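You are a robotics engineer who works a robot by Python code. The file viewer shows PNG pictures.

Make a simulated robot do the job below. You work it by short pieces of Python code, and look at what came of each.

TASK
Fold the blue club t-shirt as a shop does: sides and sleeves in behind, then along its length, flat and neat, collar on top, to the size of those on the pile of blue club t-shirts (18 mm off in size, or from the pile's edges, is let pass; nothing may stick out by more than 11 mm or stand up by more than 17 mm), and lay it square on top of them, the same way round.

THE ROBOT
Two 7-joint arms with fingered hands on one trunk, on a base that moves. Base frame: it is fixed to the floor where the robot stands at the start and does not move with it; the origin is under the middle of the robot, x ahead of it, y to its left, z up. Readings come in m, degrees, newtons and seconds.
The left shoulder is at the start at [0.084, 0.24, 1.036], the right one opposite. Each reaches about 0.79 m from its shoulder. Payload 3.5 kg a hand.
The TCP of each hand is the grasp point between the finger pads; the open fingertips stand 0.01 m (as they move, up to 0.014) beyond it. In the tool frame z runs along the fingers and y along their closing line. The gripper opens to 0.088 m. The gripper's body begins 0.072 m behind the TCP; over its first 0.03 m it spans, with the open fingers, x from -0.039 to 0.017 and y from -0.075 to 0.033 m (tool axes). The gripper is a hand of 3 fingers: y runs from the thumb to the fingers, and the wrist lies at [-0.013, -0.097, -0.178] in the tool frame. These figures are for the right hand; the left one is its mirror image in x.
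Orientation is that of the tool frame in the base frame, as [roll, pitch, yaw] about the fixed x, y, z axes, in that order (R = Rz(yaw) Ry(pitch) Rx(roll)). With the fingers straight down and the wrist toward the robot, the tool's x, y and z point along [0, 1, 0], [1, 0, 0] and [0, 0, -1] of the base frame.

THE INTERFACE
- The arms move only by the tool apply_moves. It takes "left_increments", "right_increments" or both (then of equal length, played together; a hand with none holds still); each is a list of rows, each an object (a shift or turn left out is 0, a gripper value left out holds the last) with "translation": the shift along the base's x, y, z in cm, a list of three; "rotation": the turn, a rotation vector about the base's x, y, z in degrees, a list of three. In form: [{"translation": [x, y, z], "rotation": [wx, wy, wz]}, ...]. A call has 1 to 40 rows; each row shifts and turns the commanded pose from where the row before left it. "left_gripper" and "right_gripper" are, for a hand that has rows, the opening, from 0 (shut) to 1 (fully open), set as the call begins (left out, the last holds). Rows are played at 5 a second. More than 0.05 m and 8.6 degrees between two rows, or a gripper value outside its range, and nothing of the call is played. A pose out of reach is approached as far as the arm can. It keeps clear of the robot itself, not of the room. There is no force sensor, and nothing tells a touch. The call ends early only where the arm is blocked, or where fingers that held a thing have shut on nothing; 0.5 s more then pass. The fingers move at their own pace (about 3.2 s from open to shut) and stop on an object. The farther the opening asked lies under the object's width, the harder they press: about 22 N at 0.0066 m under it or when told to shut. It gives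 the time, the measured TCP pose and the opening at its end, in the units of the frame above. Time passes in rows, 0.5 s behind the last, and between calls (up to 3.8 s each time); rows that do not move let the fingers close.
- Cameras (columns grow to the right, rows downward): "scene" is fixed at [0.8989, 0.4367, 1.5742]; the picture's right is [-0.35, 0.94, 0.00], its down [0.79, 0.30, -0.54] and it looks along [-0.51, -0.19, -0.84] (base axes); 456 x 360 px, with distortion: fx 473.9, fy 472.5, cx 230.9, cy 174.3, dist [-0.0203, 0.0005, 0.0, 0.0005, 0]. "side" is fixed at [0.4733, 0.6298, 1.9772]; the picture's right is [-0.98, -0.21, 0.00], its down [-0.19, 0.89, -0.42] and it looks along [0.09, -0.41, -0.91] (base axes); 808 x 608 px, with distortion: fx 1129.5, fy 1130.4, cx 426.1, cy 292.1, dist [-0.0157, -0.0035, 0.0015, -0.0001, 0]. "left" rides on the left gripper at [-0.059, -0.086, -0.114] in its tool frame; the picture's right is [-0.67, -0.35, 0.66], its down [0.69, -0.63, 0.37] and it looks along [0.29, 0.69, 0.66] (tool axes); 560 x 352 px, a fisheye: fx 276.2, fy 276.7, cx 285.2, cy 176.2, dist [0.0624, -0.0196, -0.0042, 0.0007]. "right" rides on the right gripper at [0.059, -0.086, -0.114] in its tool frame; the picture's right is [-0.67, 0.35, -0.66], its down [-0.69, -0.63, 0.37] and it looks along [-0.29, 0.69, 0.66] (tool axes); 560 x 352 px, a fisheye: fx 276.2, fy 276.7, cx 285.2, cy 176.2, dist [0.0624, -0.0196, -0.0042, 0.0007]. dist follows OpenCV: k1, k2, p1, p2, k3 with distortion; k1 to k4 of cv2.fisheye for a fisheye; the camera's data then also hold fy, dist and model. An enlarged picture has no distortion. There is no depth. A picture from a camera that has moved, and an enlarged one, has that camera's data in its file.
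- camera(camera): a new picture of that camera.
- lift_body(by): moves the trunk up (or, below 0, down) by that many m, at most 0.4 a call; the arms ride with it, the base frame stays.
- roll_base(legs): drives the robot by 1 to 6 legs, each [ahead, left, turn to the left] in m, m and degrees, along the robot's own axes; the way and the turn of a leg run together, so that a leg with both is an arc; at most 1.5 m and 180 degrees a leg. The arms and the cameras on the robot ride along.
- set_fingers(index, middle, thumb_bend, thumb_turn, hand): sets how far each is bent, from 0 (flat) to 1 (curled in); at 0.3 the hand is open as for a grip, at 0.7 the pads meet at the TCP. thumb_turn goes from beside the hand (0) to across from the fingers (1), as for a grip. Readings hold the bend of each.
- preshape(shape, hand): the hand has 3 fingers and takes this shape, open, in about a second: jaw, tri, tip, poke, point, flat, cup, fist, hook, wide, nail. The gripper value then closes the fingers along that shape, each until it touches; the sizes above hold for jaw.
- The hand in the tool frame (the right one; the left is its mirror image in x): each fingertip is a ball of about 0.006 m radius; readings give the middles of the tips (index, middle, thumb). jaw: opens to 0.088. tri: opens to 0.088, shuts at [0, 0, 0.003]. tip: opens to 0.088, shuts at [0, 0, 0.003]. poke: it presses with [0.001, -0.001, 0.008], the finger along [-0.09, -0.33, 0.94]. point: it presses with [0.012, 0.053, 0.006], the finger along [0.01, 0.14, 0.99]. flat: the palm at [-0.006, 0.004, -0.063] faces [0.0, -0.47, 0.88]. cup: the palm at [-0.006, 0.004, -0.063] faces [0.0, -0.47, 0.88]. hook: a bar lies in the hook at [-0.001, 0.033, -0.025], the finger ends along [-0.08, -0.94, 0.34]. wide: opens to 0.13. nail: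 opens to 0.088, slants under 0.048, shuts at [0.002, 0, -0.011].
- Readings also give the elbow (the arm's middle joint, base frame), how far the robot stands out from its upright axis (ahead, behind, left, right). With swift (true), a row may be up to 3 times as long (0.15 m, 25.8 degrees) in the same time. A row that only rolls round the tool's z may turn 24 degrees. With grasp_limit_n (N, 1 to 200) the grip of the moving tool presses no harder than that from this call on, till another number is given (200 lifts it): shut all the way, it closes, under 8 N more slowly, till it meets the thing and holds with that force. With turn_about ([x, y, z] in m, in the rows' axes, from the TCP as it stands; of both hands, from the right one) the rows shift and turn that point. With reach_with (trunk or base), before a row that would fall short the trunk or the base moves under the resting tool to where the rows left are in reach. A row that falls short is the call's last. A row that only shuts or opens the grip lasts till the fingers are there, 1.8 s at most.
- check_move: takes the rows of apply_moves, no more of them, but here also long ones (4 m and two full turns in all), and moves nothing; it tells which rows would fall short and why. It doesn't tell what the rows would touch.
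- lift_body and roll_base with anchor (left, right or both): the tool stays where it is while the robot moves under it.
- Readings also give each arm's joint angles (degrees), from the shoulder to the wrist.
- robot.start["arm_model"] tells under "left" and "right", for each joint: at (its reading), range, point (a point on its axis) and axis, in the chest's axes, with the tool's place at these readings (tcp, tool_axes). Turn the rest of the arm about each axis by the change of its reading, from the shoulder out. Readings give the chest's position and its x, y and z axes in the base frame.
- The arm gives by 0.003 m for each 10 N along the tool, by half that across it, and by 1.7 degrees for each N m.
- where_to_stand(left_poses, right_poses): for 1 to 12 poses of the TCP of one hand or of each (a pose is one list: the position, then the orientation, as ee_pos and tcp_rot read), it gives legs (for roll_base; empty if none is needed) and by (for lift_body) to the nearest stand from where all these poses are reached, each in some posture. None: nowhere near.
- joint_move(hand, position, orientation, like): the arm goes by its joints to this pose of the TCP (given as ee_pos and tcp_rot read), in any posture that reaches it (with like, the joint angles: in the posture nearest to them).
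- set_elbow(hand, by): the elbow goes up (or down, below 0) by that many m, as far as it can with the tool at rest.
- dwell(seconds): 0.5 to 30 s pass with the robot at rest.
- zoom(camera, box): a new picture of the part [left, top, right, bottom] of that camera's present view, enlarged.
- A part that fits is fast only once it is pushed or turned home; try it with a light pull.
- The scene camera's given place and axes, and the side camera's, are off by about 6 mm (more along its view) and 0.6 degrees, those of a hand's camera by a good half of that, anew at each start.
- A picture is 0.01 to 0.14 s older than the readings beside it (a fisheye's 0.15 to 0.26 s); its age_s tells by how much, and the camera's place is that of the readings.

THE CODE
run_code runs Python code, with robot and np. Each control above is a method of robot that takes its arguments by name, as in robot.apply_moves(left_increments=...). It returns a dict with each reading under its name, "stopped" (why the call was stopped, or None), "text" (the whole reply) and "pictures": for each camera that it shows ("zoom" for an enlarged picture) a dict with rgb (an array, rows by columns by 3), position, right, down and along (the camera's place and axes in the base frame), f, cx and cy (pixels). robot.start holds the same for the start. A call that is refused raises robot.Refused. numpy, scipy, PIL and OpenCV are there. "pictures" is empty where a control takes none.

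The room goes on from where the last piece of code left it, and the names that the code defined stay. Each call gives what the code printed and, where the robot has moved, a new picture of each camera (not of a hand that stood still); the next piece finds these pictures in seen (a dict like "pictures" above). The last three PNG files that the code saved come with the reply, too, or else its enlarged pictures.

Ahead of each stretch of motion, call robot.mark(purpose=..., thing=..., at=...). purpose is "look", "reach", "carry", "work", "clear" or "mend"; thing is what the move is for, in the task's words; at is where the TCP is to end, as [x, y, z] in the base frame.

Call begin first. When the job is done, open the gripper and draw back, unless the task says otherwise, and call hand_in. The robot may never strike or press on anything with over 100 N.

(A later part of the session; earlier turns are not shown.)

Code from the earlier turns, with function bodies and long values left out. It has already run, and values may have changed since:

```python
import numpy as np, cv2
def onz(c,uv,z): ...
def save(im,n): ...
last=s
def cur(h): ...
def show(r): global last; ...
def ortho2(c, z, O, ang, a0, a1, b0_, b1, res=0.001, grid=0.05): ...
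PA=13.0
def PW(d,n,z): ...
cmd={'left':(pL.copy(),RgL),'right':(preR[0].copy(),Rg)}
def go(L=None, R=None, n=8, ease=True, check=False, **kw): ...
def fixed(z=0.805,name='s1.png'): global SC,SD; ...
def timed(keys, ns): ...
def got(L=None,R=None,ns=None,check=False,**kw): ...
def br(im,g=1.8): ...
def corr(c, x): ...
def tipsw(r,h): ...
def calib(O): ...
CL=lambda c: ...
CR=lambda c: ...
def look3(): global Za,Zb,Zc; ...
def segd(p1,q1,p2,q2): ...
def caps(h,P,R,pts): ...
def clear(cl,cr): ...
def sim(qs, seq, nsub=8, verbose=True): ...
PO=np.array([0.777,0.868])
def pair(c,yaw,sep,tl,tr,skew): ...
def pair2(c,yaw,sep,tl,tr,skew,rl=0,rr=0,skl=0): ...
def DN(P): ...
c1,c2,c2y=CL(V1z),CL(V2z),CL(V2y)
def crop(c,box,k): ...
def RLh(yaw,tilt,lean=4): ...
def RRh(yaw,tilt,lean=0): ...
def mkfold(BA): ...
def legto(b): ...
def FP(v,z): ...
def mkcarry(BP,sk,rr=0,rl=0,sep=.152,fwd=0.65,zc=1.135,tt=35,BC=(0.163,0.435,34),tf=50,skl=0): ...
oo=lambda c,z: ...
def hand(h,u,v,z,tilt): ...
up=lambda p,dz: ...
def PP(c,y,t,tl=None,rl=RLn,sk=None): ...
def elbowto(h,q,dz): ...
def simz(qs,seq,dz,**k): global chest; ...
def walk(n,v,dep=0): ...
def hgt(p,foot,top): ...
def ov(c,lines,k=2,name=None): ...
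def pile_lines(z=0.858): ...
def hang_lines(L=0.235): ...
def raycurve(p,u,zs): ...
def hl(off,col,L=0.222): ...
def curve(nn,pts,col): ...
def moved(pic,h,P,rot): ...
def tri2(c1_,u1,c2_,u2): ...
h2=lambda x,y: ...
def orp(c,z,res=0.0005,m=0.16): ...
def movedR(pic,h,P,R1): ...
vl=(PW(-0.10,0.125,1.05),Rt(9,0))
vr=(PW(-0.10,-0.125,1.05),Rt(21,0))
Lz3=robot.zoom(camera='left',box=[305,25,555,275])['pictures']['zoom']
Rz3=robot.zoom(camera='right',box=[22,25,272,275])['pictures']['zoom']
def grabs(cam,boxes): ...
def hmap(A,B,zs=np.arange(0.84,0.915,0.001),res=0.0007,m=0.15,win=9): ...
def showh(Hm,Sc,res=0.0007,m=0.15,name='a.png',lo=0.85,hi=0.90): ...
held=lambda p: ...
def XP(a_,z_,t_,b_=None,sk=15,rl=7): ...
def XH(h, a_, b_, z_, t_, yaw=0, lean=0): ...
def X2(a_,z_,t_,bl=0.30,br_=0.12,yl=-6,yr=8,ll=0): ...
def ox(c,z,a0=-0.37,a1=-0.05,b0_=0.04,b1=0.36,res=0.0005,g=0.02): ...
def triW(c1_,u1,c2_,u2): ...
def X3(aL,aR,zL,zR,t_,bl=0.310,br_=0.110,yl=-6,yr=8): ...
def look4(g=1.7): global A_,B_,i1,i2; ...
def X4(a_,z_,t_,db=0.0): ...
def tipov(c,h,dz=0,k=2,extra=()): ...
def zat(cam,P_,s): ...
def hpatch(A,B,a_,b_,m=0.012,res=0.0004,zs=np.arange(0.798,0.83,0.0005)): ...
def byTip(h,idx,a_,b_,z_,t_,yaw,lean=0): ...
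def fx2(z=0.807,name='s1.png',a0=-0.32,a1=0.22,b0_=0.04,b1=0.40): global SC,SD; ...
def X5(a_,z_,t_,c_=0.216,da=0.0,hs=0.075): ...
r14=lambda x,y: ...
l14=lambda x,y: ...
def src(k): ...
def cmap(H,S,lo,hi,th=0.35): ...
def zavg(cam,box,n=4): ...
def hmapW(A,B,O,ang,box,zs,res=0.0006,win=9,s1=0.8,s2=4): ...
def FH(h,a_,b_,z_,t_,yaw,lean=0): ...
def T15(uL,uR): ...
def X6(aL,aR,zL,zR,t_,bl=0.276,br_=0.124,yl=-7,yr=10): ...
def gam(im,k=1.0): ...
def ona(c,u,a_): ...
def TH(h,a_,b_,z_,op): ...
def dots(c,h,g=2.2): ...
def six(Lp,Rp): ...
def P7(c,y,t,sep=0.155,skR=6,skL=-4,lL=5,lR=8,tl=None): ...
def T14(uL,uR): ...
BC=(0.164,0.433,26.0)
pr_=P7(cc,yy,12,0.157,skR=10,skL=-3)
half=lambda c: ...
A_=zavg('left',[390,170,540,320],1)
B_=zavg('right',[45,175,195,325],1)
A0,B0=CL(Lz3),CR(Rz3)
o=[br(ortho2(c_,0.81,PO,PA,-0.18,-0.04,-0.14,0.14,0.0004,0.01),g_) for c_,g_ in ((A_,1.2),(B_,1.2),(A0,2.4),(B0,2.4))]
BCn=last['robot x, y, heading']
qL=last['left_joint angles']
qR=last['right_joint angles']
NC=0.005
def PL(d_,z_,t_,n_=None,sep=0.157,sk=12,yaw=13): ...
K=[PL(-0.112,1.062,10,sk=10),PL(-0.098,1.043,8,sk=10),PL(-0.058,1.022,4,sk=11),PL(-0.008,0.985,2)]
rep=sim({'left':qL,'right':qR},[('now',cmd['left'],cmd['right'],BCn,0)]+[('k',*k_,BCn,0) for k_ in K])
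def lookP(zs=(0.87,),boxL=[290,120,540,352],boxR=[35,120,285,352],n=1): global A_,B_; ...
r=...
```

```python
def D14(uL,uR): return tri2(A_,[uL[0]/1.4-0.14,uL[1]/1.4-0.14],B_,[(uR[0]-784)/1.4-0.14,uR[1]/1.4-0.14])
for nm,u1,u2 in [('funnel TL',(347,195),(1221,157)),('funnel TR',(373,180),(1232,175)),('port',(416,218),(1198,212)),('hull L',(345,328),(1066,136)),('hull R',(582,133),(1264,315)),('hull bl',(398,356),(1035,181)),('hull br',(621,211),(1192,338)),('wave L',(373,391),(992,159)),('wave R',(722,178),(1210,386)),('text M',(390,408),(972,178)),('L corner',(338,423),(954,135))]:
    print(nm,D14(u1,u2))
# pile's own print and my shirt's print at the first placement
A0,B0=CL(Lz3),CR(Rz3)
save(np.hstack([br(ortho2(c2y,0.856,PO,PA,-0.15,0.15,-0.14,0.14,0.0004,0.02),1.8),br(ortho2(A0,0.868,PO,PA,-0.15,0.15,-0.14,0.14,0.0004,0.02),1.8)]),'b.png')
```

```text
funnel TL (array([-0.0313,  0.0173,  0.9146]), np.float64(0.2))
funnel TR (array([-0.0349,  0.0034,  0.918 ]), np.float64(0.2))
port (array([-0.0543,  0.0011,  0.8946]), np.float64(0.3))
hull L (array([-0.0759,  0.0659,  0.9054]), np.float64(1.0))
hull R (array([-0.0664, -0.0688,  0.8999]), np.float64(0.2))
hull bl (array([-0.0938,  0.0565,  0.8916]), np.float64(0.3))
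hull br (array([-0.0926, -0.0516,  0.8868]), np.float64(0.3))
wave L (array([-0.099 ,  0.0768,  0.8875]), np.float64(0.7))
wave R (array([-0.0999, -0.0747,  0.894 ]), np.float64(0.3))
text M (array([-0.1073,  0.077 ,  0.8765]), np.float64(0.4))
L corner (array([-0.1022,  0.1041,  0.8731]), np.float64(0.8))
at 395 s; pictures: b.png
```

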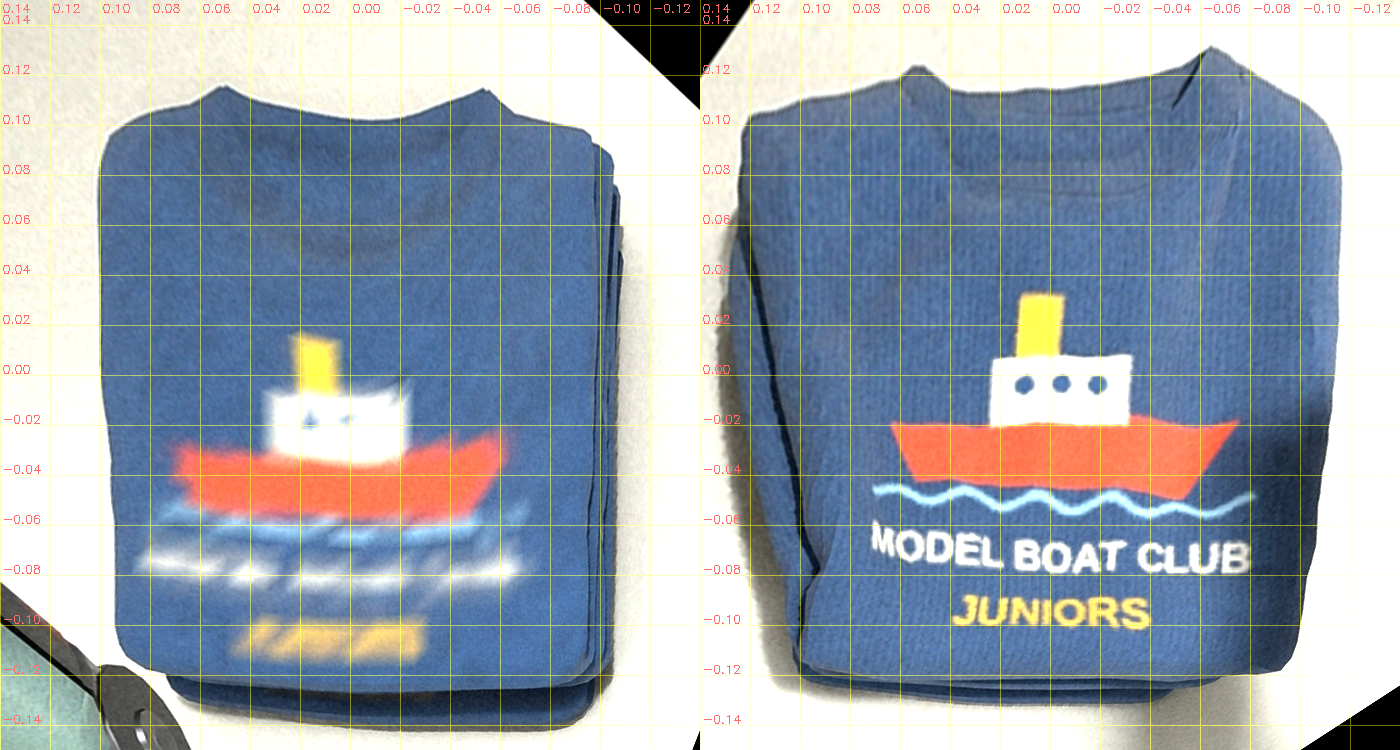

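```python
BCn=last['robot x, y, heading'];qL=last['left_joint angles'];qR=last['right_joint angles']
K=[PL(-0.062,1.040,5,sk=11),PL(-0.115,1.068,9,sk=10),PL(-0.146,1.052,11,sk=10),PL(-0.140,1.030,11,sk=10),PL(-0.090,1.015,6,sk=10),PL(-0.030,0.983,2,sk=12),PL(0.018,0.941,4,sk=13)]
rep=sim({'left':qL,'right':qR},[('now',cmd['left'],cmd['right'],BCn,0)]+[('k',*k_,BCn,0) for k_ in K])
if all(c_>0.008 and i[h]['e']<3 and i[h]['m']>8 for _,i,c_,_ in rep for h in i):
    robot.mark(purpose='mend',thing='folded blue club t-shirt, whose fold rolled on the pile',at=PW(-0.14,NC,1.03).tolist())
    r=got(L=[k_[0] for k_ in K[:4]],R=[k_[1] for k_ in K[:4]],ns=[5,5,4,4])
    if r['stopped']:
        for h in cmd: cmd[h]=cur(h)
    lookP(boxL=[270,62,560,352],boxR=[10,62,300,352])
```

```text
now       gap 38 l [108, 54, -73, 56, 113, -71, 32] e0 m51 el[0.36, 0.93, 1.11] zmin1.11 | r [112, 22, -63, 52, 87, -89, 84] e0 m45 el[0.63, 0.45, 1.09] zmin1.09
k         gap 36 l [112, 67, -73, 76, 113, -73, 43] e0 m51 el[0.3, 0.96, 1.14] zmin1.11 | r [117, 27, -63, 67, 92, -101, 100] e0 m46 el[0.63, 0.43, 1.12] zmin1.10
k         gap 35 l [113, 78, -72, 92, 111, -72, 50] e0 m52 el[0.25, 0.98, 1.15] zmin1.14 | r [122, 30, -65, 80, 96, -109, 114] e0 m48 el[0.63, 0.42, 1.15] zmin1.13
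k         gap 35 l [110, 85, -71, 103, 107, -67, 53] e0 m41 el[0.21, 0.99, 1.14] zmin1.14 | r [122, 31, -68, 89, 97, -112, 124] e0 m48 el[0.63, 0.42, 1.15] zmin1.15
k         gap 35 l [108, 84, -72, 104, 103, -64, 53] e0 m40 el[0.22, 0.99, 1.14] zmin1.14 | r [119, 31, -69, 90, 94, -110, 124] e0 m48 el[0.64, 0.42, 1.14] zmin1.14
k         gap 35 l [109, 73, -74, 88, 108, -68, 47] e0 m42 el[0.27, 0.98, 1.13] zmin1.13 | r [115, 29, -66, 78, 91, -103, 110] e0 m50 el[0.64, 0.42, 1.12] zmin1.12
k         gap 35 l [107, 59, -74, 66, 112, -70, 37] e0 m52 el[0.34, 0.95, 1.11] zmin1.11 | r [112, 25, -63, 60, 87, -92, 91] e0 m48 el[0.64, 0.44, 1.09] zmin1.09
k         gap 38 l [104, 49, -73, 50, 109, -63, 27] e0 m48 el[0.38, 0.92, 1.08] zmin1.08 | r [109, 20, -64, 46, 80, -80, 78] e0 m43 el[0.63, 0.46, 1.07] zmin1.07
t 401.0 stopped None
left [0.6229, 0.917, 1.0302] [169.3, 4.1, 99.3] w 0.0 bend [0.7, 0.71, 0.7, 1.0] q [108.3, 84.6, -71.5, 103.7, 103.9, -65.0, 53.4] el [0.213, 0.982, 1.137]
right [0.6572, 0.7642, 1.0297] [169.2, -6.0, 114.0] w 0.0 bend [0.7, 0.71, 0.7, 1.0] q [120.0, 30.4, -68.3, 89.7, 94.2, -110.9, 124.5] el [0.636, 0.412, 1.141]
base [0.1704, 0.4376, 26.0] chest [0.2235, 0.4623, 1.0404] trunk [-0.126, 0.329]
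  left ab [-0.1257  0.8673  1.0302] meas-cmd mm [ 1.1 -0.9  0.2] rot [0.2 0.3 0.2] tips z [1.0281 1.0256 1.0238]
  right ab [-0.0829  0.7167  1.0297] meas-cmd mm [ 0.1 -0.7 -0.3] rot [ 0.   0.1 -0.3] tips z [1.0282 1.0256 1.0233]
at 401 s; pictures: scene, right, left, side, c.png
```

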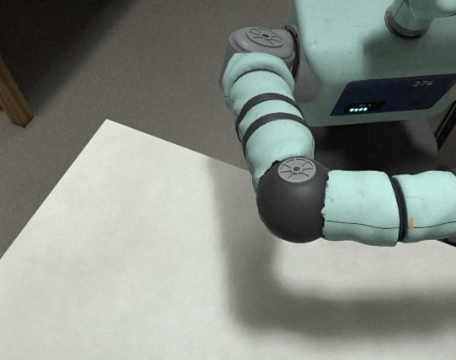

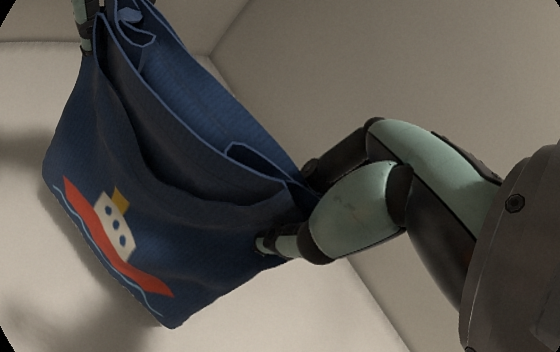

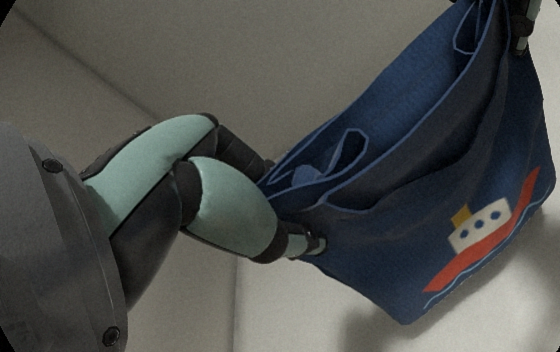

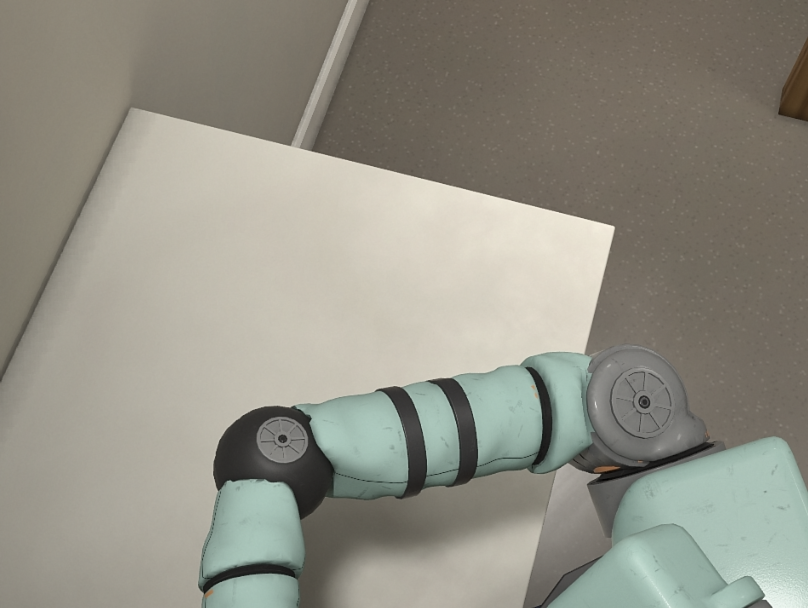

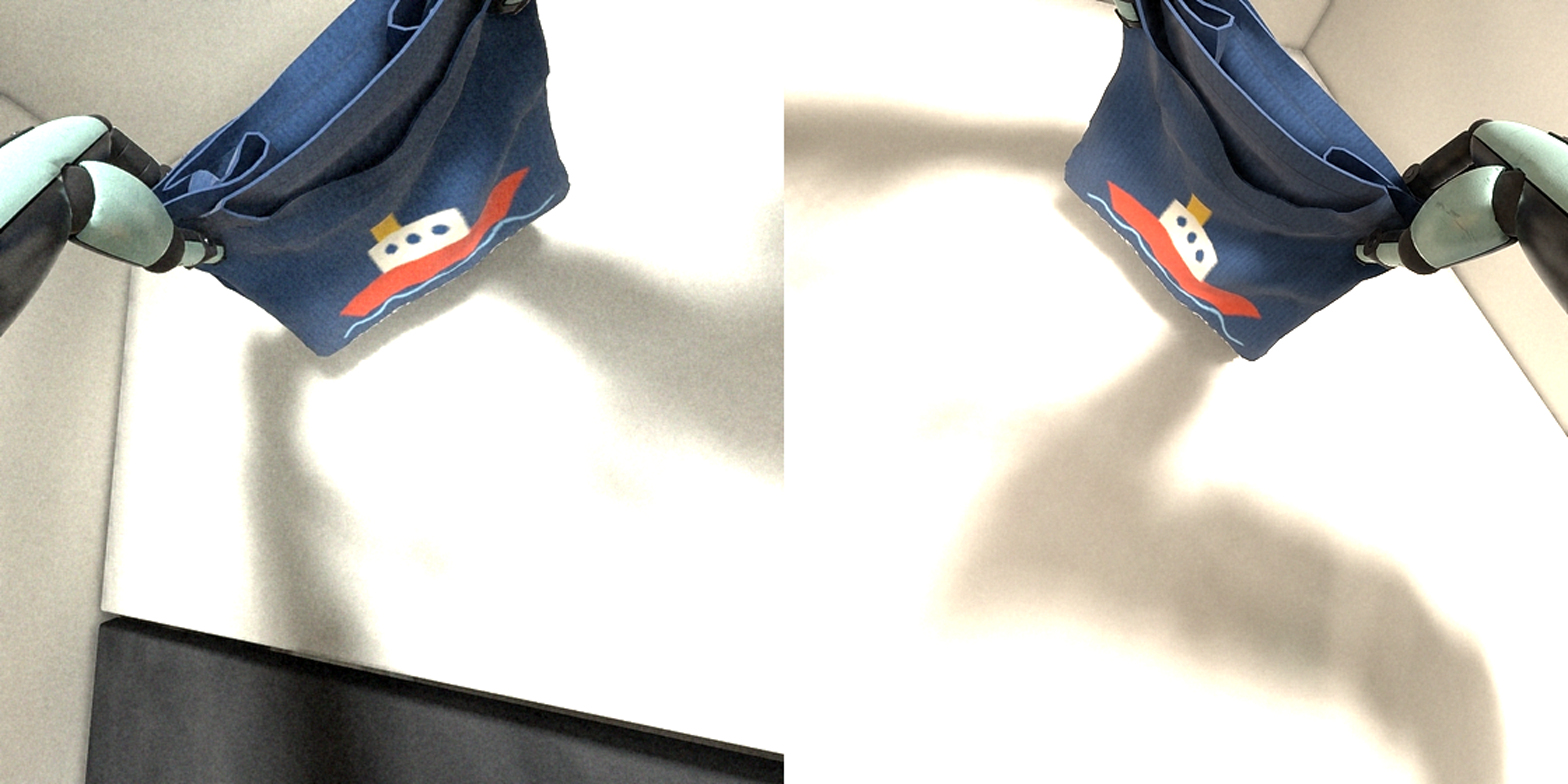

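```python
robot.mark(purpose='carry',thing='folded blue club t-shirt, onto the pile of blue club t-shirts',at=PW(0.06,NC,0.887).tolist())
K2=[PL(-0.090,1.012,6,sk=10),PL(-0.034,0.978,2,sk=12),PL(0.012,0.938,3,sk=13)]
r=got(L=[k_[0] for k_ in K2],R=[k_[1] for k_ in K2],ns=[5,5,5])
if r['stopped']:
    for h in cmd: cmd[h]=cur(h)
lookP(boxL=[250,42,560,352],boxR=[0,42,310,352])
save(np.hstack([br(ortho2(c_,0.875,PO,PA,-0.18,0.02,-0.14,0.14,0.0004,0.02),1.1) for c_ in (A_,B_)]),'b.png')
```

```text
t 405.2 stopped None
left [0.7703, 0.951, 0.9383] [176.9, 4.9, 99.6] w 0.0 bend [0.7, 0.71, 0.7, 1.0] q [104.8, 51.0, -73.6, 53.1, 110.0, -64.3, 28.4] el [0.372, 0.923, 1.085]
right [0.806, 0.7986, 0.9384] [176.9, -7.2, 116.4] w 0.0 bend [0.7, 0.71, 0.7, 1.0] q [109.0, 20.3, -63.1, 48.6, 80.5, -82.3, 79.9] el [0.63, 0.448, 1.067]
base [0.1704, 0.4376, 26.0] chest [0.2254, 0.4628, 1.0381] trunk [-0.126, 0.329]
  left ab [0.0196 0.9095 0.9383] meas-cmd mm [ 0.4 -1.1  0.3] rot [-0.  -0.1 -0.1] tips z [0.9355 0.9332 0.9335]
  right ab [0.0637 0.7593 0.9384] meas-cmd mm [ 0.8 -0.5  0.4] rot [-0.  -0.2 -0. ] tips z [0.9365 0.9339 0.9336]
at 406 s; pictures: scene, right, left, side, c.png, b.png
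```

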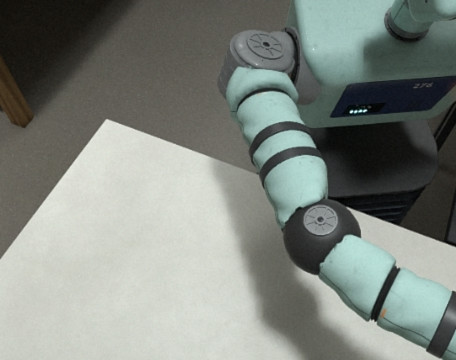

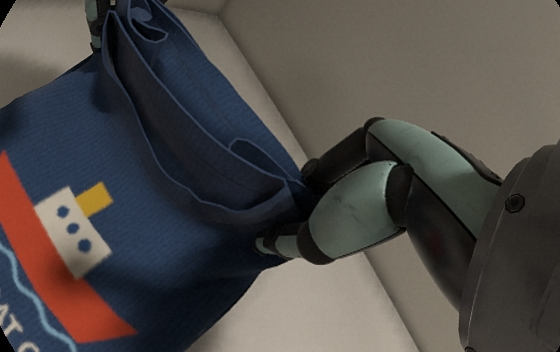

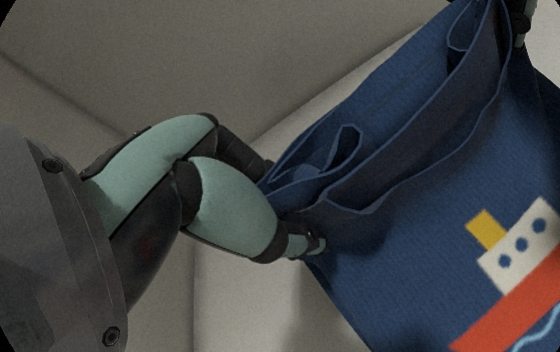

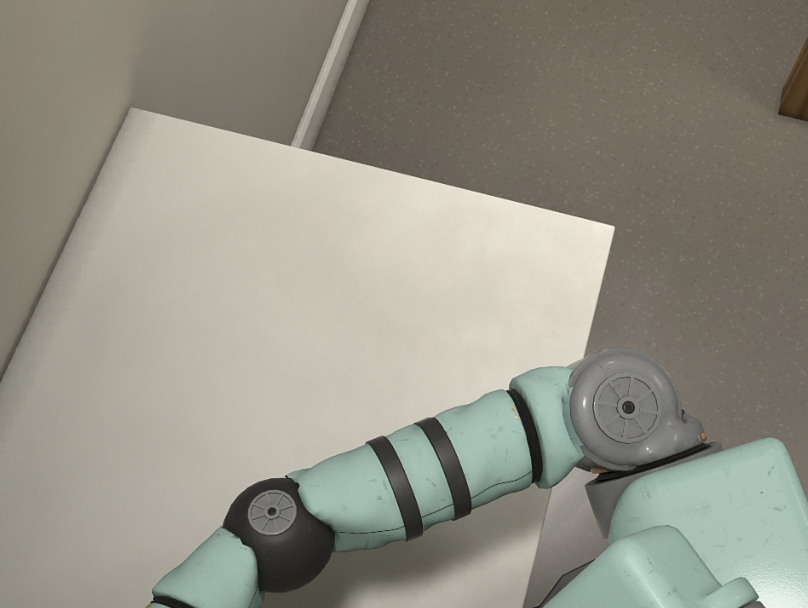

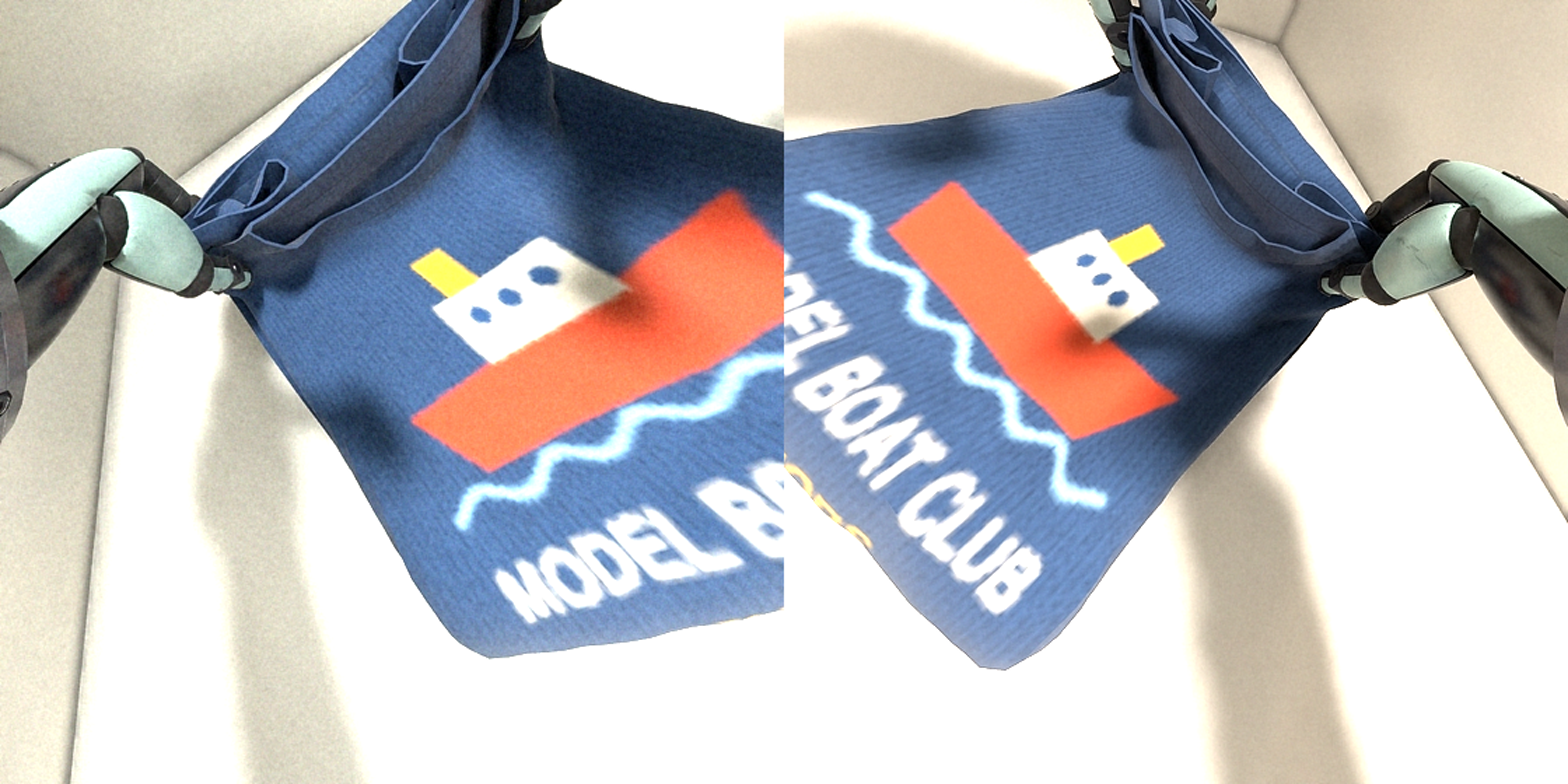

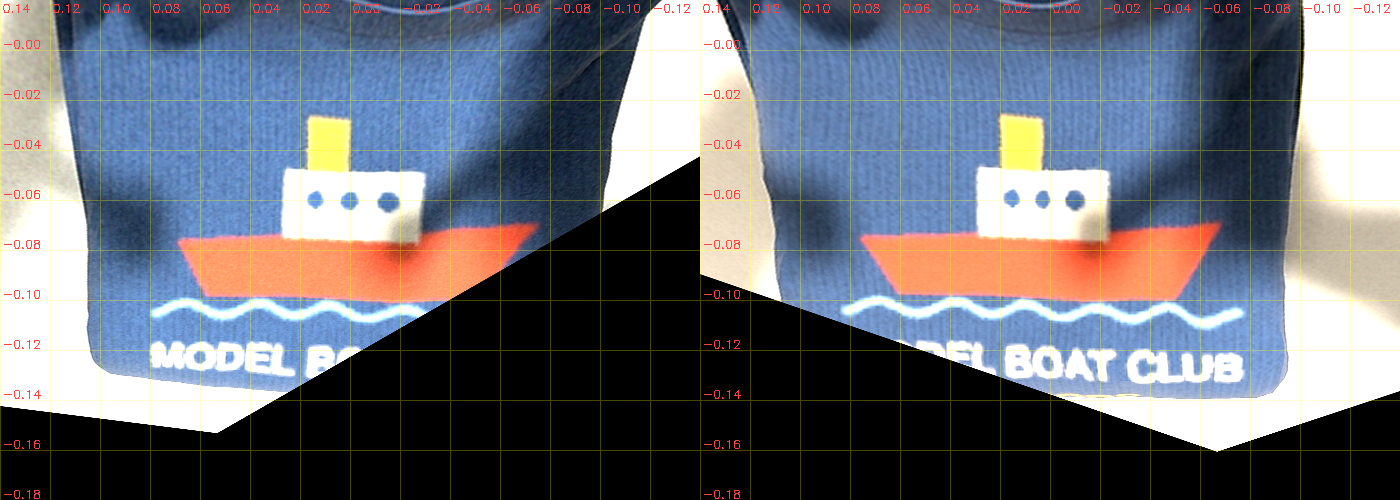

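```python
qL=last['left_joint angles'];qR=last['right_joint angles']
K3=[PL(0.044,0.909,7,n_=0.004,sep=0.158,sk=13),PL(0.067,0.887,15,n_=0.004,sep=0.160,sk=13)]
rep=sim({'left':qL,'right':qR},[('now',cmd['left'],cmd['right'],BCn,0)]+[('k',*k_,BCn,0) for k_ in K3])
ck=robot.check_move(left_increments=timed([cmd['left']]+[k_[0] for k_ in K3],[5,5]),right_increments=timed([cmd['right']]+[k_[1] for k_ in K3],[5,5]))['text'];print(ck[:300])
if ck.startswith('every'):
    r=got(L=[k_[0] for k_ in K3],R=[k_[1] for k_ in K3],ns=[5,5])
    if r['stopped']:
        for h in cmd: cmd[h]=cur(h)
    print(DN(tipsw(r,'left')),DN(tipsw(r,'right')))
    save(cv2.resize(br(np.vstack([seen_['rgb'] for seen_ in (robot.camera(camera='left')['pictures']['left'],robot.camera(camera='right')['pictures']['right'])]),2.3),None,fx=1.7,fy=1.7,interpolation=cv2.INTER_CUBIC),'c.png')
```

```text
now       gap 40 l [104, 50, -74, 51, 110, -64, 28] e0 m49 el[0.38, 0.92, 1.08] zmin1.08 | r [108, 20, -63, 48, 80, -81, 79] e0 m43 el[0.63, 0.45, 1.07] zmin1.07
k         gap 40 l [101, 43, -72, 40, 108, -56, 19] e0 m38 el[0.4, 0.9, 1.06] zmin1.06 | r [106, 17, -65, 39, 74, -71, 72] e0 m37 el[0.62, 0.47, 1.05] zmin1.05
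k         gap 41 l [98, 41, -71, 39, 102, -43, 13] e0 m37 el[0.4, 0.9, 1.04] zmin1.04 | r [104, 16, -70, 39, 63, -61, 75] e0 m37 el[0.62, 0.46, 1.04] zmin1.04
every row is in reach
left fingertips at the last pose, as now bent (base frame): [[0.826, 0.958, 0.885], [0.826, 0.973, 0.883], [0.812, 0.963, 0.88]]
right fingertips at the last pose, as now bent (base frame): [[0.859, 0.816, 0.885], [0.866, 0.801, 0.883], [0.849, 0.804, 0.88]]
t 408.7 stopped None
left [0.824, 0.9644, 0.8873] [165.0, 3.8, 99.0] w 0.0 bend [0.7, 0.7, 0.7, 1.0] q [98.2, 42.7, -71.2, 42.1, 100.5, -43.2, 15.9] el [0.397, 0.902, 1.04]
right [0.8587, 0.8087, 0.8866] [165.3, -4.4, 117.4] w 0.0 bend [0.7, 0.71, 0.7, 1.0] q [104.6, 16.6, -69.1, 40.5, 62.6, -63.1, 76.4] el [0.623, 0.458, 1.035]
base [0.1704, 0.4376, 26.0] chest [0.2253, 0.4626, 1.0381] trunk [-0.126, 0.329]
  left ab [0.0724 0.9259 0.8873] meas-cmd mm [ 0.6 -0.5  0.3] rot [0.2 0.1 0.2] tips z [0.8853 0.8829 0.8801]
  right ab [0.1158 0.7724 0.8866] meas-cmd mm [-0.7 -0.3 -0.4] rot [ 0.  -0.  -0.2] tips z [0.8852 0.8825 0.8797]
[[0.0703 0.078  0.8853]
 [0.0717 0.0924 0.8829]
 [0.0566 0.0848 0.8801]] [[ 0.0688 -0.0689  0.8852]
 [ 0.0729 -0.0839  0.8825]
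 [ 0.0543 -0.0774  0.8797]]
at 409 s; pictures: scene, right, left, side, c.png
```

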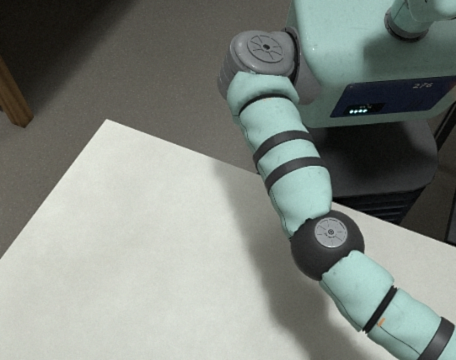

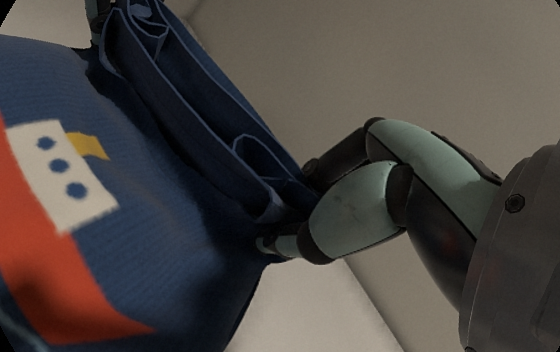

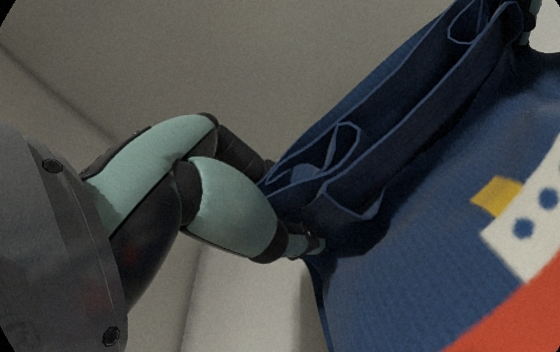

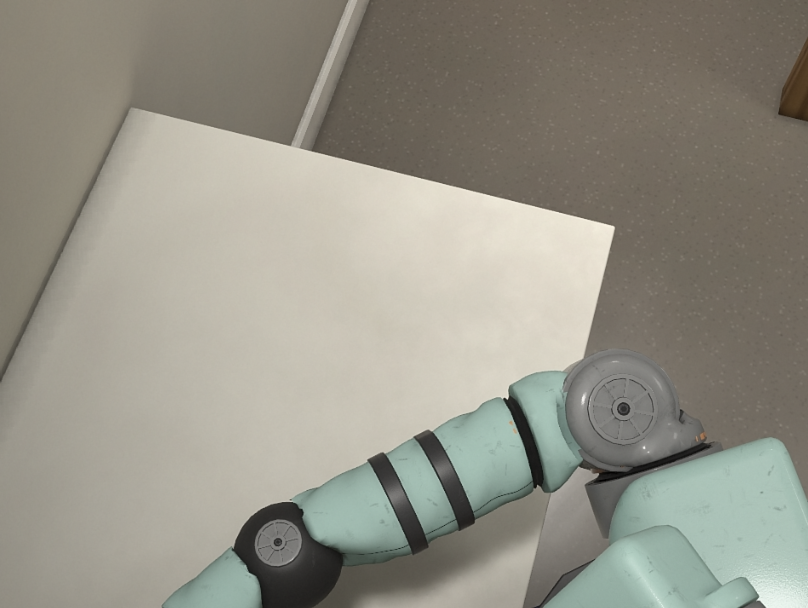

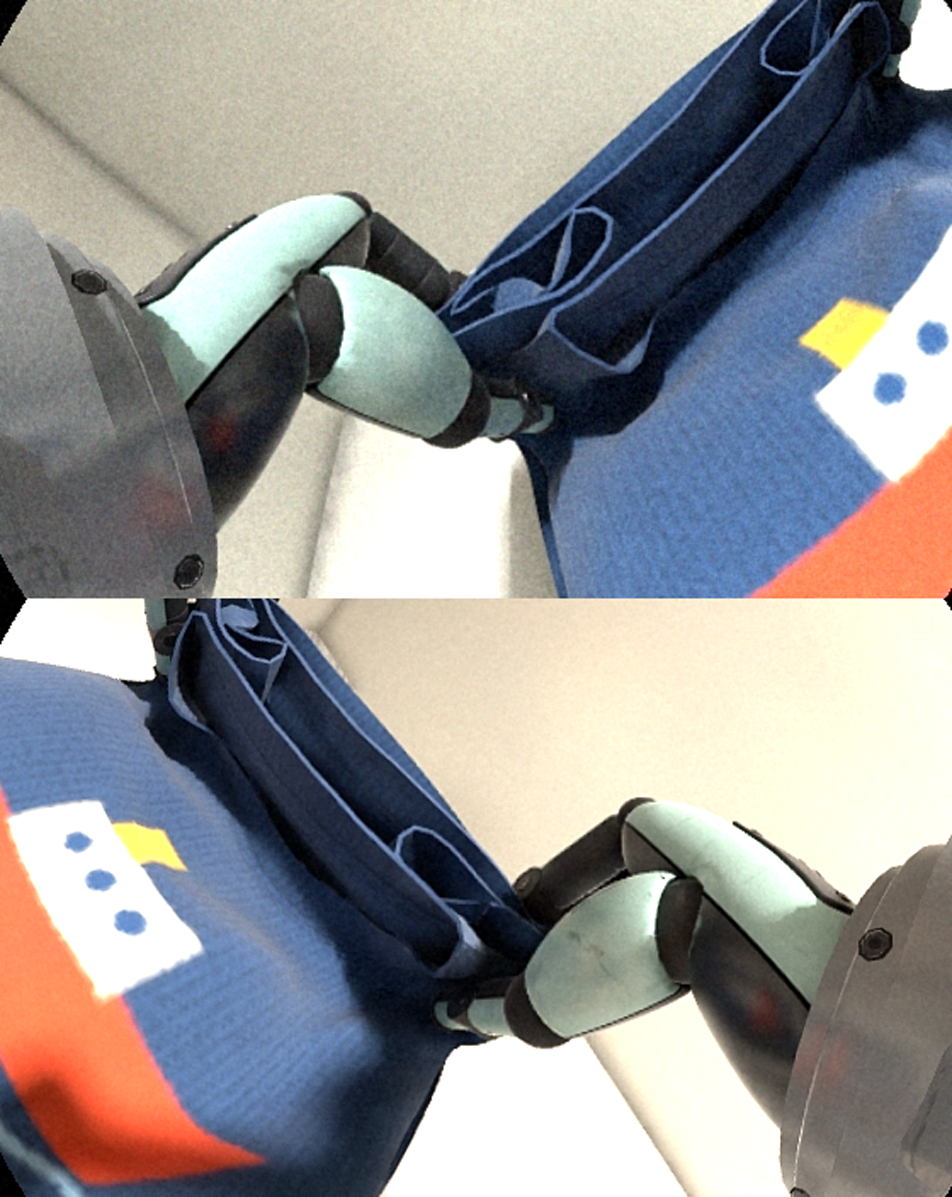

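```python
FL=CL(robot.camera(camera='left')['pictures']['left']);FR=CR(robot.camera(camera='right')['pictures']['right'])
def rays(c,u):
    o=np.array(c['position']);p_=onz(c,np.array([u],float),o[2]-0.1)[0];return o,(p_-o)/np.linalg.norm(p_-o)
def D17(uL,uR): return tri2(FL,[uL[0]/1.7-0.2,uL[1]/1.7-0.2],FR,[uR[0]/1.7-0.2,(uR[1]-598.4)/1.7-0.2])
for nm,u1,u2 in [('port1',(889,387),(78,841)),('port2',(932,338),(99,879)),('cabin TL',(816,398),(101,802)),('cabin BL',(895,484),(10,817)),('funnel TL',(800,343),(163,830)),('funnel TR',(845,299),(183,870)),('L tip',(551,316),(202,614)),('R tip',(872,4),(460,914)),('hem flap L',(606,217),(283,647)),('hem flap R',(768,64),(408,830))]:
    print(nm,D17(u1,u2))
print('hull R',DN(onz(FR,np.array([[263/1.7,(1160-598.4)/1.7]]),0.882)))
save(np.hstack([br(ortho2(c_,0.885,PO,PA,-0.10,0.12,-0.14,0.14,0.0004,0.02),2.2) for c_ in (FL,FR)]),'b.png')
```

```text
port1 (array([-0.0097,  0.0146,  0.8804]), np.float64(1.3))
port2 (array([-0.0108,  0.0016,  0.8824]), np.float64(1.2))
cabin TL (array([0.0023, 0.026 , 0.8781]), np.float64(2.2))
cabin BL (array([-0.0239,  0.0275,  0.8806]), np.float64(2.6))
funnel TL (array([0.0202, 0.0168, 0.8702]), np.float64(2.1))
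funnel TR (array([0.0175, 0.0013, 0.8721]), np.float64(0.8))
L tip (array([0.0378, 0.0571, 0.9169]), np.float64(1.4))
R tip (array([ 0.0349, -0.0573,  0.9176]), np.float64(3.4))
hem flap L (array([0.0487, 0.0324, 0.9212]), np.float64(5.6))
hem flap R (array([ 0.0554, -0.0312,  0.9121]), np.float64(0.3))
hull R [[-0.0195 -0.0671  0.882 ]]
at 409 s; pictures: b.png
```

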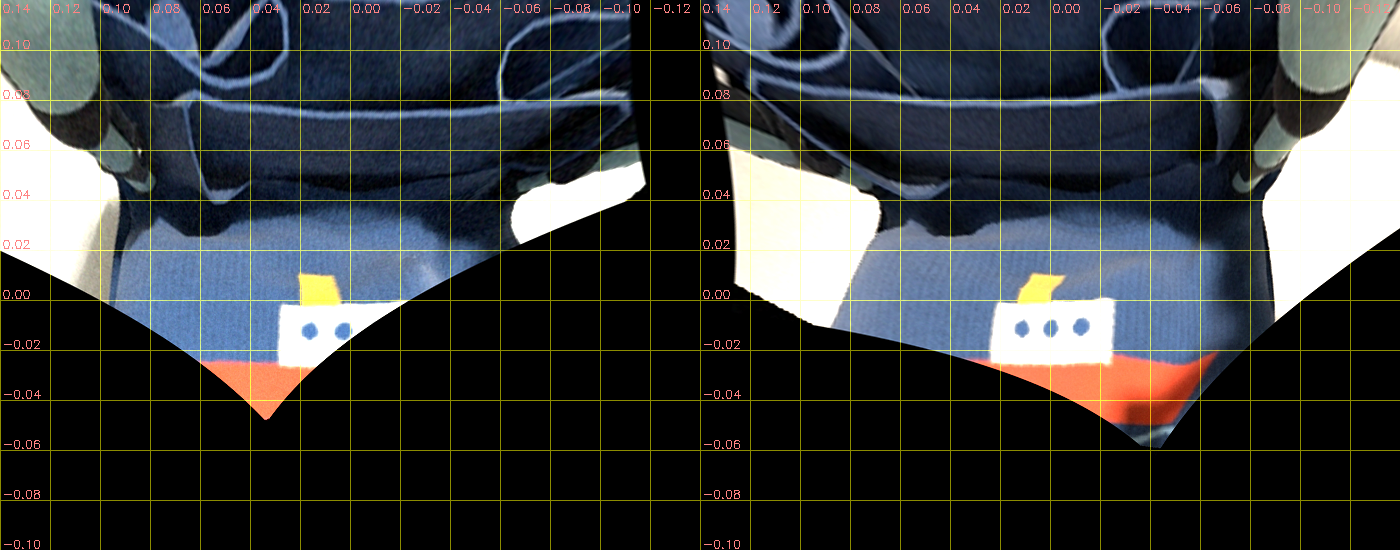

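```python
robot.mark(purpose='clear',thing='shoulders of the folded blue club t-shirt on the pile',at=PW(0.09,NC,0.89).tolist())
r=robot.set_fingers(index=0.12,middle=0.12,hand='left');r=robot.set_fingers(index=0.12,middle=0.12,hand='right');show(r)
print(DN(tipsw(r,'left')),DN(tipsw(r,'right')))
def full(g=2.3,k=1.7):
    global FL,FR
    FL=CL(robot.camera(camera='left')['pictures']['left']);FR=CR(robot.camera(camera='right')['pictures']['right'])
    save(cv2.resize(br(np.vstack([FL['rgb'],FR['rgb']]),g),None,fx=k,fy=k,interpolation=cv2.INTER_CUBIC),'c.png')
full()
```

```text
t 411.8 stopped None
left [0.8243, 0.9646, 0.8871] [164.9, 3.8, 99.0] w 0.0255 bend [0.26, 0.12, 0.84, 0.85] q [98.2, 42.8, -71.2, 42.1, 100.5, -43.1, 15.9] el [0.396, 0.902, 1.04]
right [0.8593, 0.8086, 0.8867] [165.3, -4.4, 117.4] w 0.0078 bend [0.45, 0.37, 0.78, 1.0] q [104.7, 16.7, -69.1, 40.6, 62.5, -63.1, 76.4] el [0.624, 0.458, 1.035]
base [0.1704, 0.4376, 26.0] chest [0.2256, 0.4628, 1.0381] trunk [-0.126, 0.329]
[[0.1202 0.075  0.9016]
 [0.1376 0.0892 0.9105]
 [0.0802 0.0804 0.8976]] [[ 0.0944 -0.0642  0.8877]
 [ 0.1086 -0.075   0.8877]
 [ 0.0745 -0.0738  0.8924]]
at 413 s; pictures: scene, right, left, side, c.png
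```

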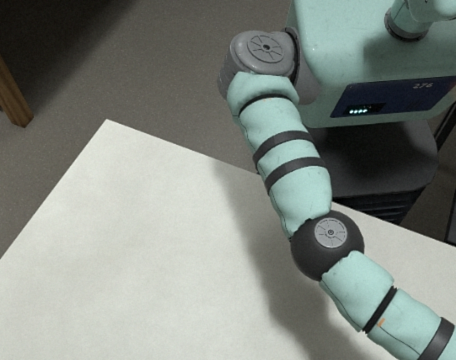

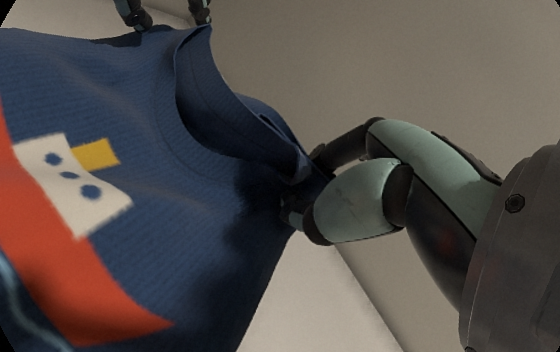

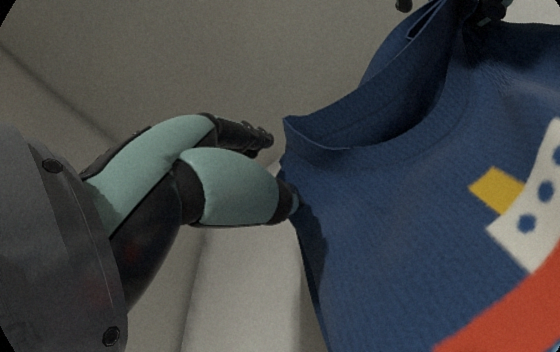

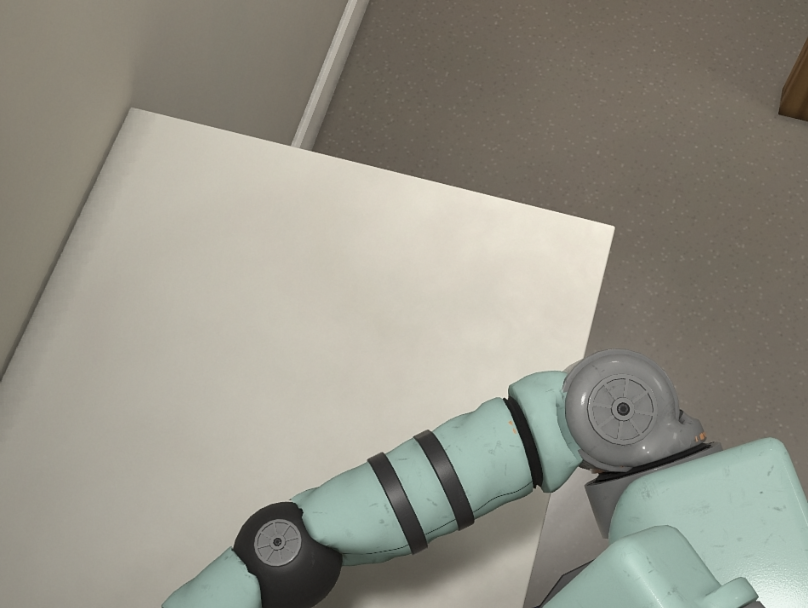

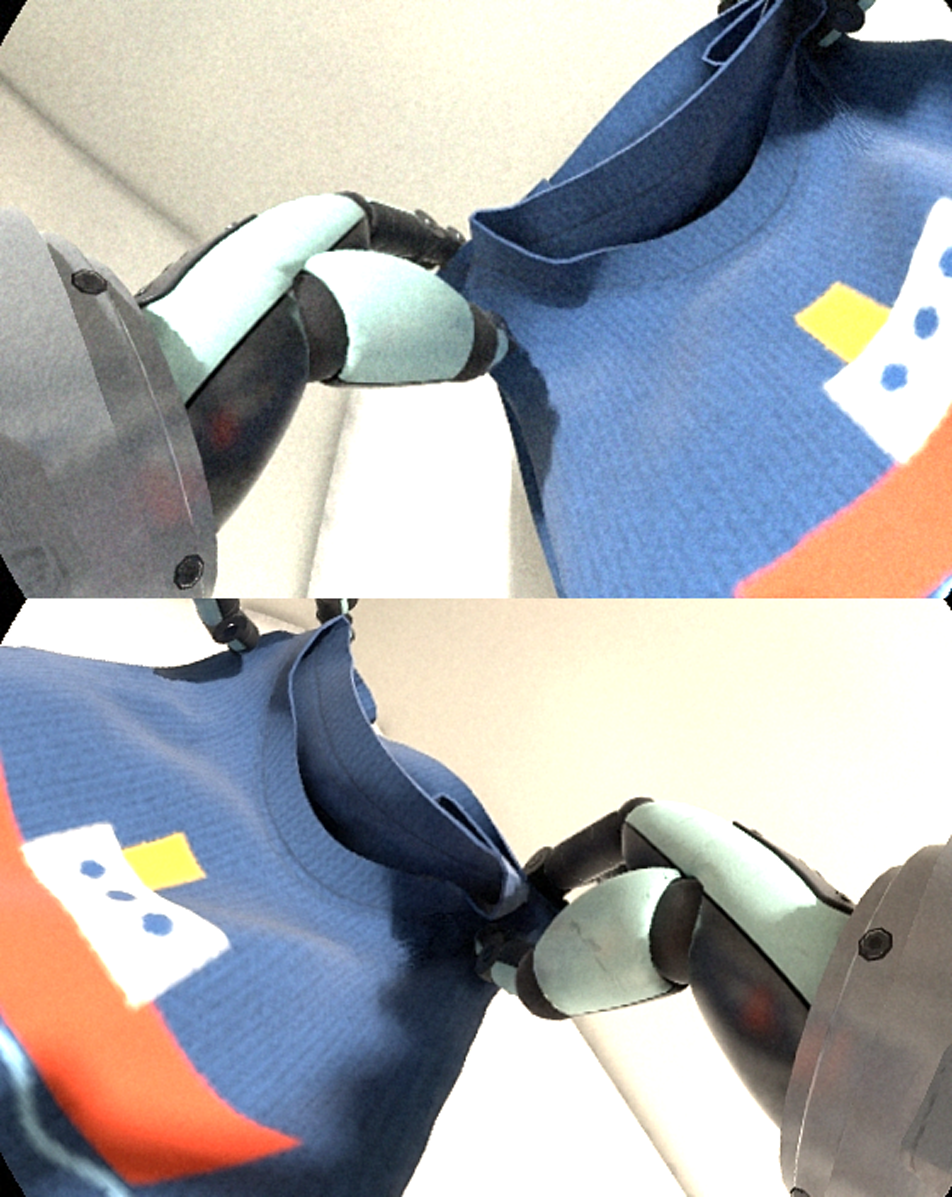

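```python
r=robot.camera(camera='left')
if 'left_fingertips' in r:
    show(r);print(DN(tipsw(r,'left')),DN(tipsw(r,'right')))
else: print(r.keys())
full()
```

```text
dict_keys(['stopped', 'text', 'taken', 'pictures'])
at 415 s; pictures: c.png
```

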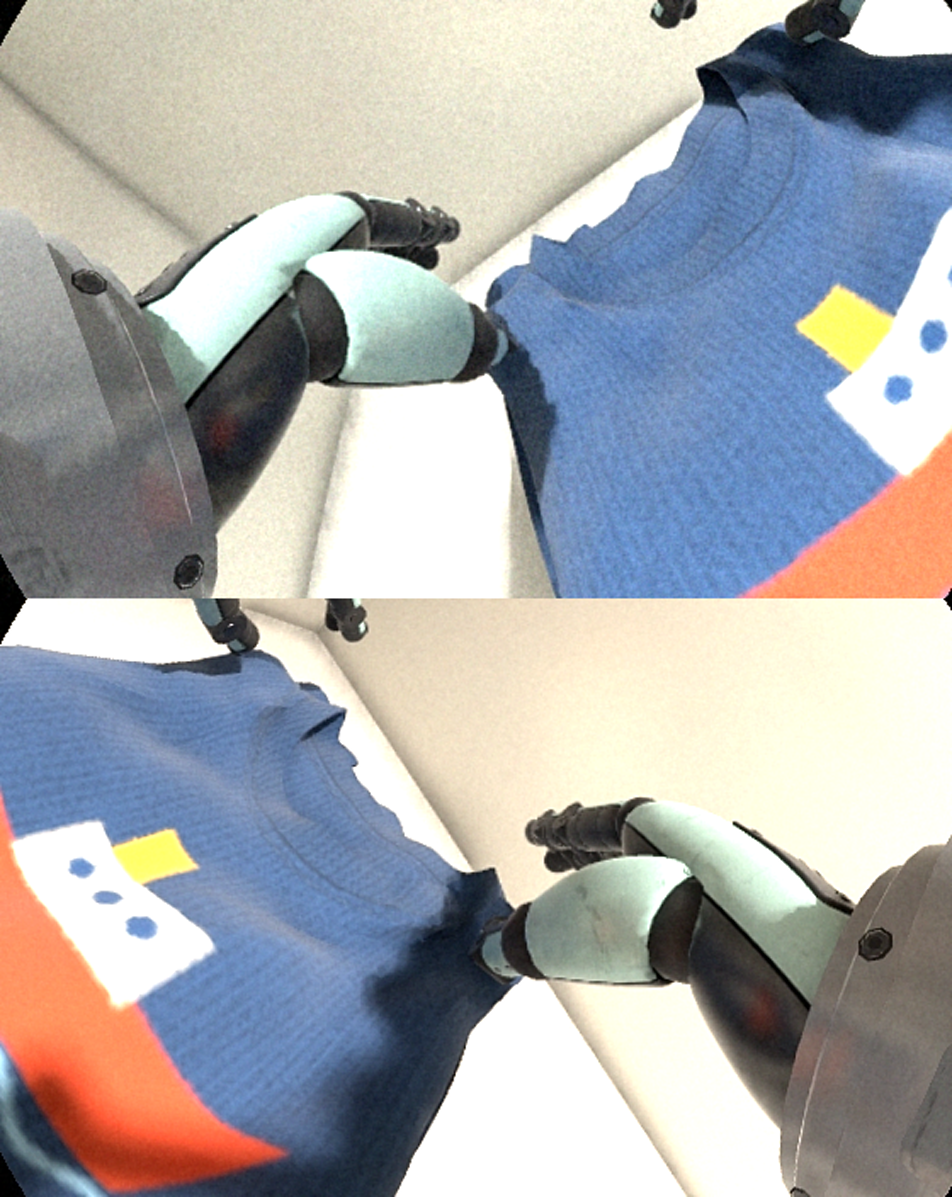

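```python
qL=last['left_joint angles'];qR=last['right_joint angles']
u1=PL(0.058,0.93,15,n_=0.004,sep=0.166,sk=13);u2=PL(-0.02,1.0,12,n_=0.002,sep=0.21,sk=10)
rep=sim({'left':qL,'right':qR},[('now',cmd['left'],cmd['right'],BCn,0),('u1',*u1,BCn,0),('u2',*u2,BCn,0),('v',vl,vr,BCn,0)])
if all(c_>0.008 and i[h]['e']<3 and i[h]['m']>8 for _,i,c_,_ in rep for h in i):
    robot.mark(purpose='clear',thing='folded blue club t-shirt on the pile',at=PW(-0.10,0,1.05).tolist())
    r=go(L=[u1[0]],R=[u1[1]],n=4)
    r=go(L=[u2[0],vl],R=[u2[1],vr],n=11,left_gripper=0.6,right_gripper=0.6)
    A_=zavg('left',[305,25,555,275],2);B_=zavg('right',[22,25,272,275],2)
    save(cv2.resize(np.hstack([A_['rgb'],B_['rgb']]),None,fx=1.4,fy=1.4,interpolation=cv2.INTER_CUBIC),'c.png')
    save(np.hstack([ortho2(c_,0.872,PO,PA,-0.16,0.16,-0.14,0.14,0.0004,0.02) for c_ in (A_,B_)]),'b.png')
```

```text
now       gap 43 l [97, 41, -71, 39, 102, -43, 14] e0 m37 el[0.4, 0.9, 1.04] zmin1.04 | r [104, 16, -69, 39, 63, -61, 74] e0 m37 el[0.62, 0.46, 1.03] zmin1.03
u1        gap 43 l [101, 45, -71, 45, 102, -47, 19] e0 m38 el[0.39, 0.91, 1.06] zmin1.04 | r [106, 20, -67, 45, 66, -68, 77] e0 m38 el[0.63, 0.45, 1.06] zmin1.04
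u2        gap 53 l [105, 64, -73, 70, 105, -58, 34] e0 m47 el[0.32, 0.96, 1.11] zmin1.07 | r [110, 32, -64, 74, 78, -94, 99] e0 m45 el[0.66, 0.4, 1.09] zmin1.06
v         gap 89 l [114, 72, -75, 78, 119, -81, 40] e0 m45 el[0.28, 0.97, 1.15] zmin1.11 | r [120, 34, -65, 78, 107, -117, 112] e0 m47 el[0.64, 0.4, 1.15] zmin1.10
t 416.4 stopped None
left [0.814, 0.9649, 0.9301] [164.9, 3.7, 99.0] w 0.0403 bend [0.11, 0.12, 0.84, 0.85] q [101.8, 46.9, -73.4, 47.0, 102.5, -46.5, 19.9] el [0.385, 0.912, 1.067]
right [0.8505, 0.8028, 0.9299] [165.3, -4.4, 117.4] w 0.042 bend [0.1, 0.12, 0.98, 0.86] q [107.8, 20.4, -69.6, 46.5, 67.3, -68.6, 78.9] el [0.631, 0.446, 1.06]
base [0.1704, 0.4376, 26.0] chest [0.2246, 0.4623, 1.0401] trunk [-0.126, 0.329]
  left ab [0.0624 0.9258 0.9301] meas-cmd mm [ 0.1 -0.9  0.1] rot [ 0.4 -0.   0.2] tips z [0.9573 0.9541 0.9406]
  right ab [0.1079 0.766  0.9299] meas-cmd mm [-0.8 -1.3 -0.1] rot [ 0.  -0.  -0.2] tips z [0.9577 0.9518 0.9403]
t 419.6 stopped None
left [0.6508, 0.9667, 1.0506] [-180.0, 0.1, 99.1] w 0.0521 bend [0.46, 0.46, 0.47, 1.0] q [116.2, 73.2, -76.8, 77.9, 119.7, -81.0, 39.1] el [0.272, 0.962, 1.153]
right [0.7075, 0.7234, 1.0501] [180.0, 0.2, 110.9] w 0.0538 bend [0.46, 0.46, 0.46, 0.99] q [122.7, 34.0, -68.1, 77.6, 108.9, -115.4, 111.6] el [0.637, 0.396, 1.158]
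base [0.1704, 0.4376, 26.0] chest [0.2242, 0.4624, 1.0396] trunk [-0.126, 0.329]
  left ab [-0.1006  0.9185  1.0506] meas-cmd mm [-0.6 -0.6  0.6] rot [-0.1 -0.   0.1] tips z [1.0471 1.0475 1.0487]
  right ab [-0.0304  0.6788  1.0501] meas-cmd mm [-0.2 -0.3  0.1] rot [-0.2 -0.1 -0.1] tips z [1.0466 1.0478 1.0474]
at 420 s; pictures: scene, right, left, side, c.png, b.png
```

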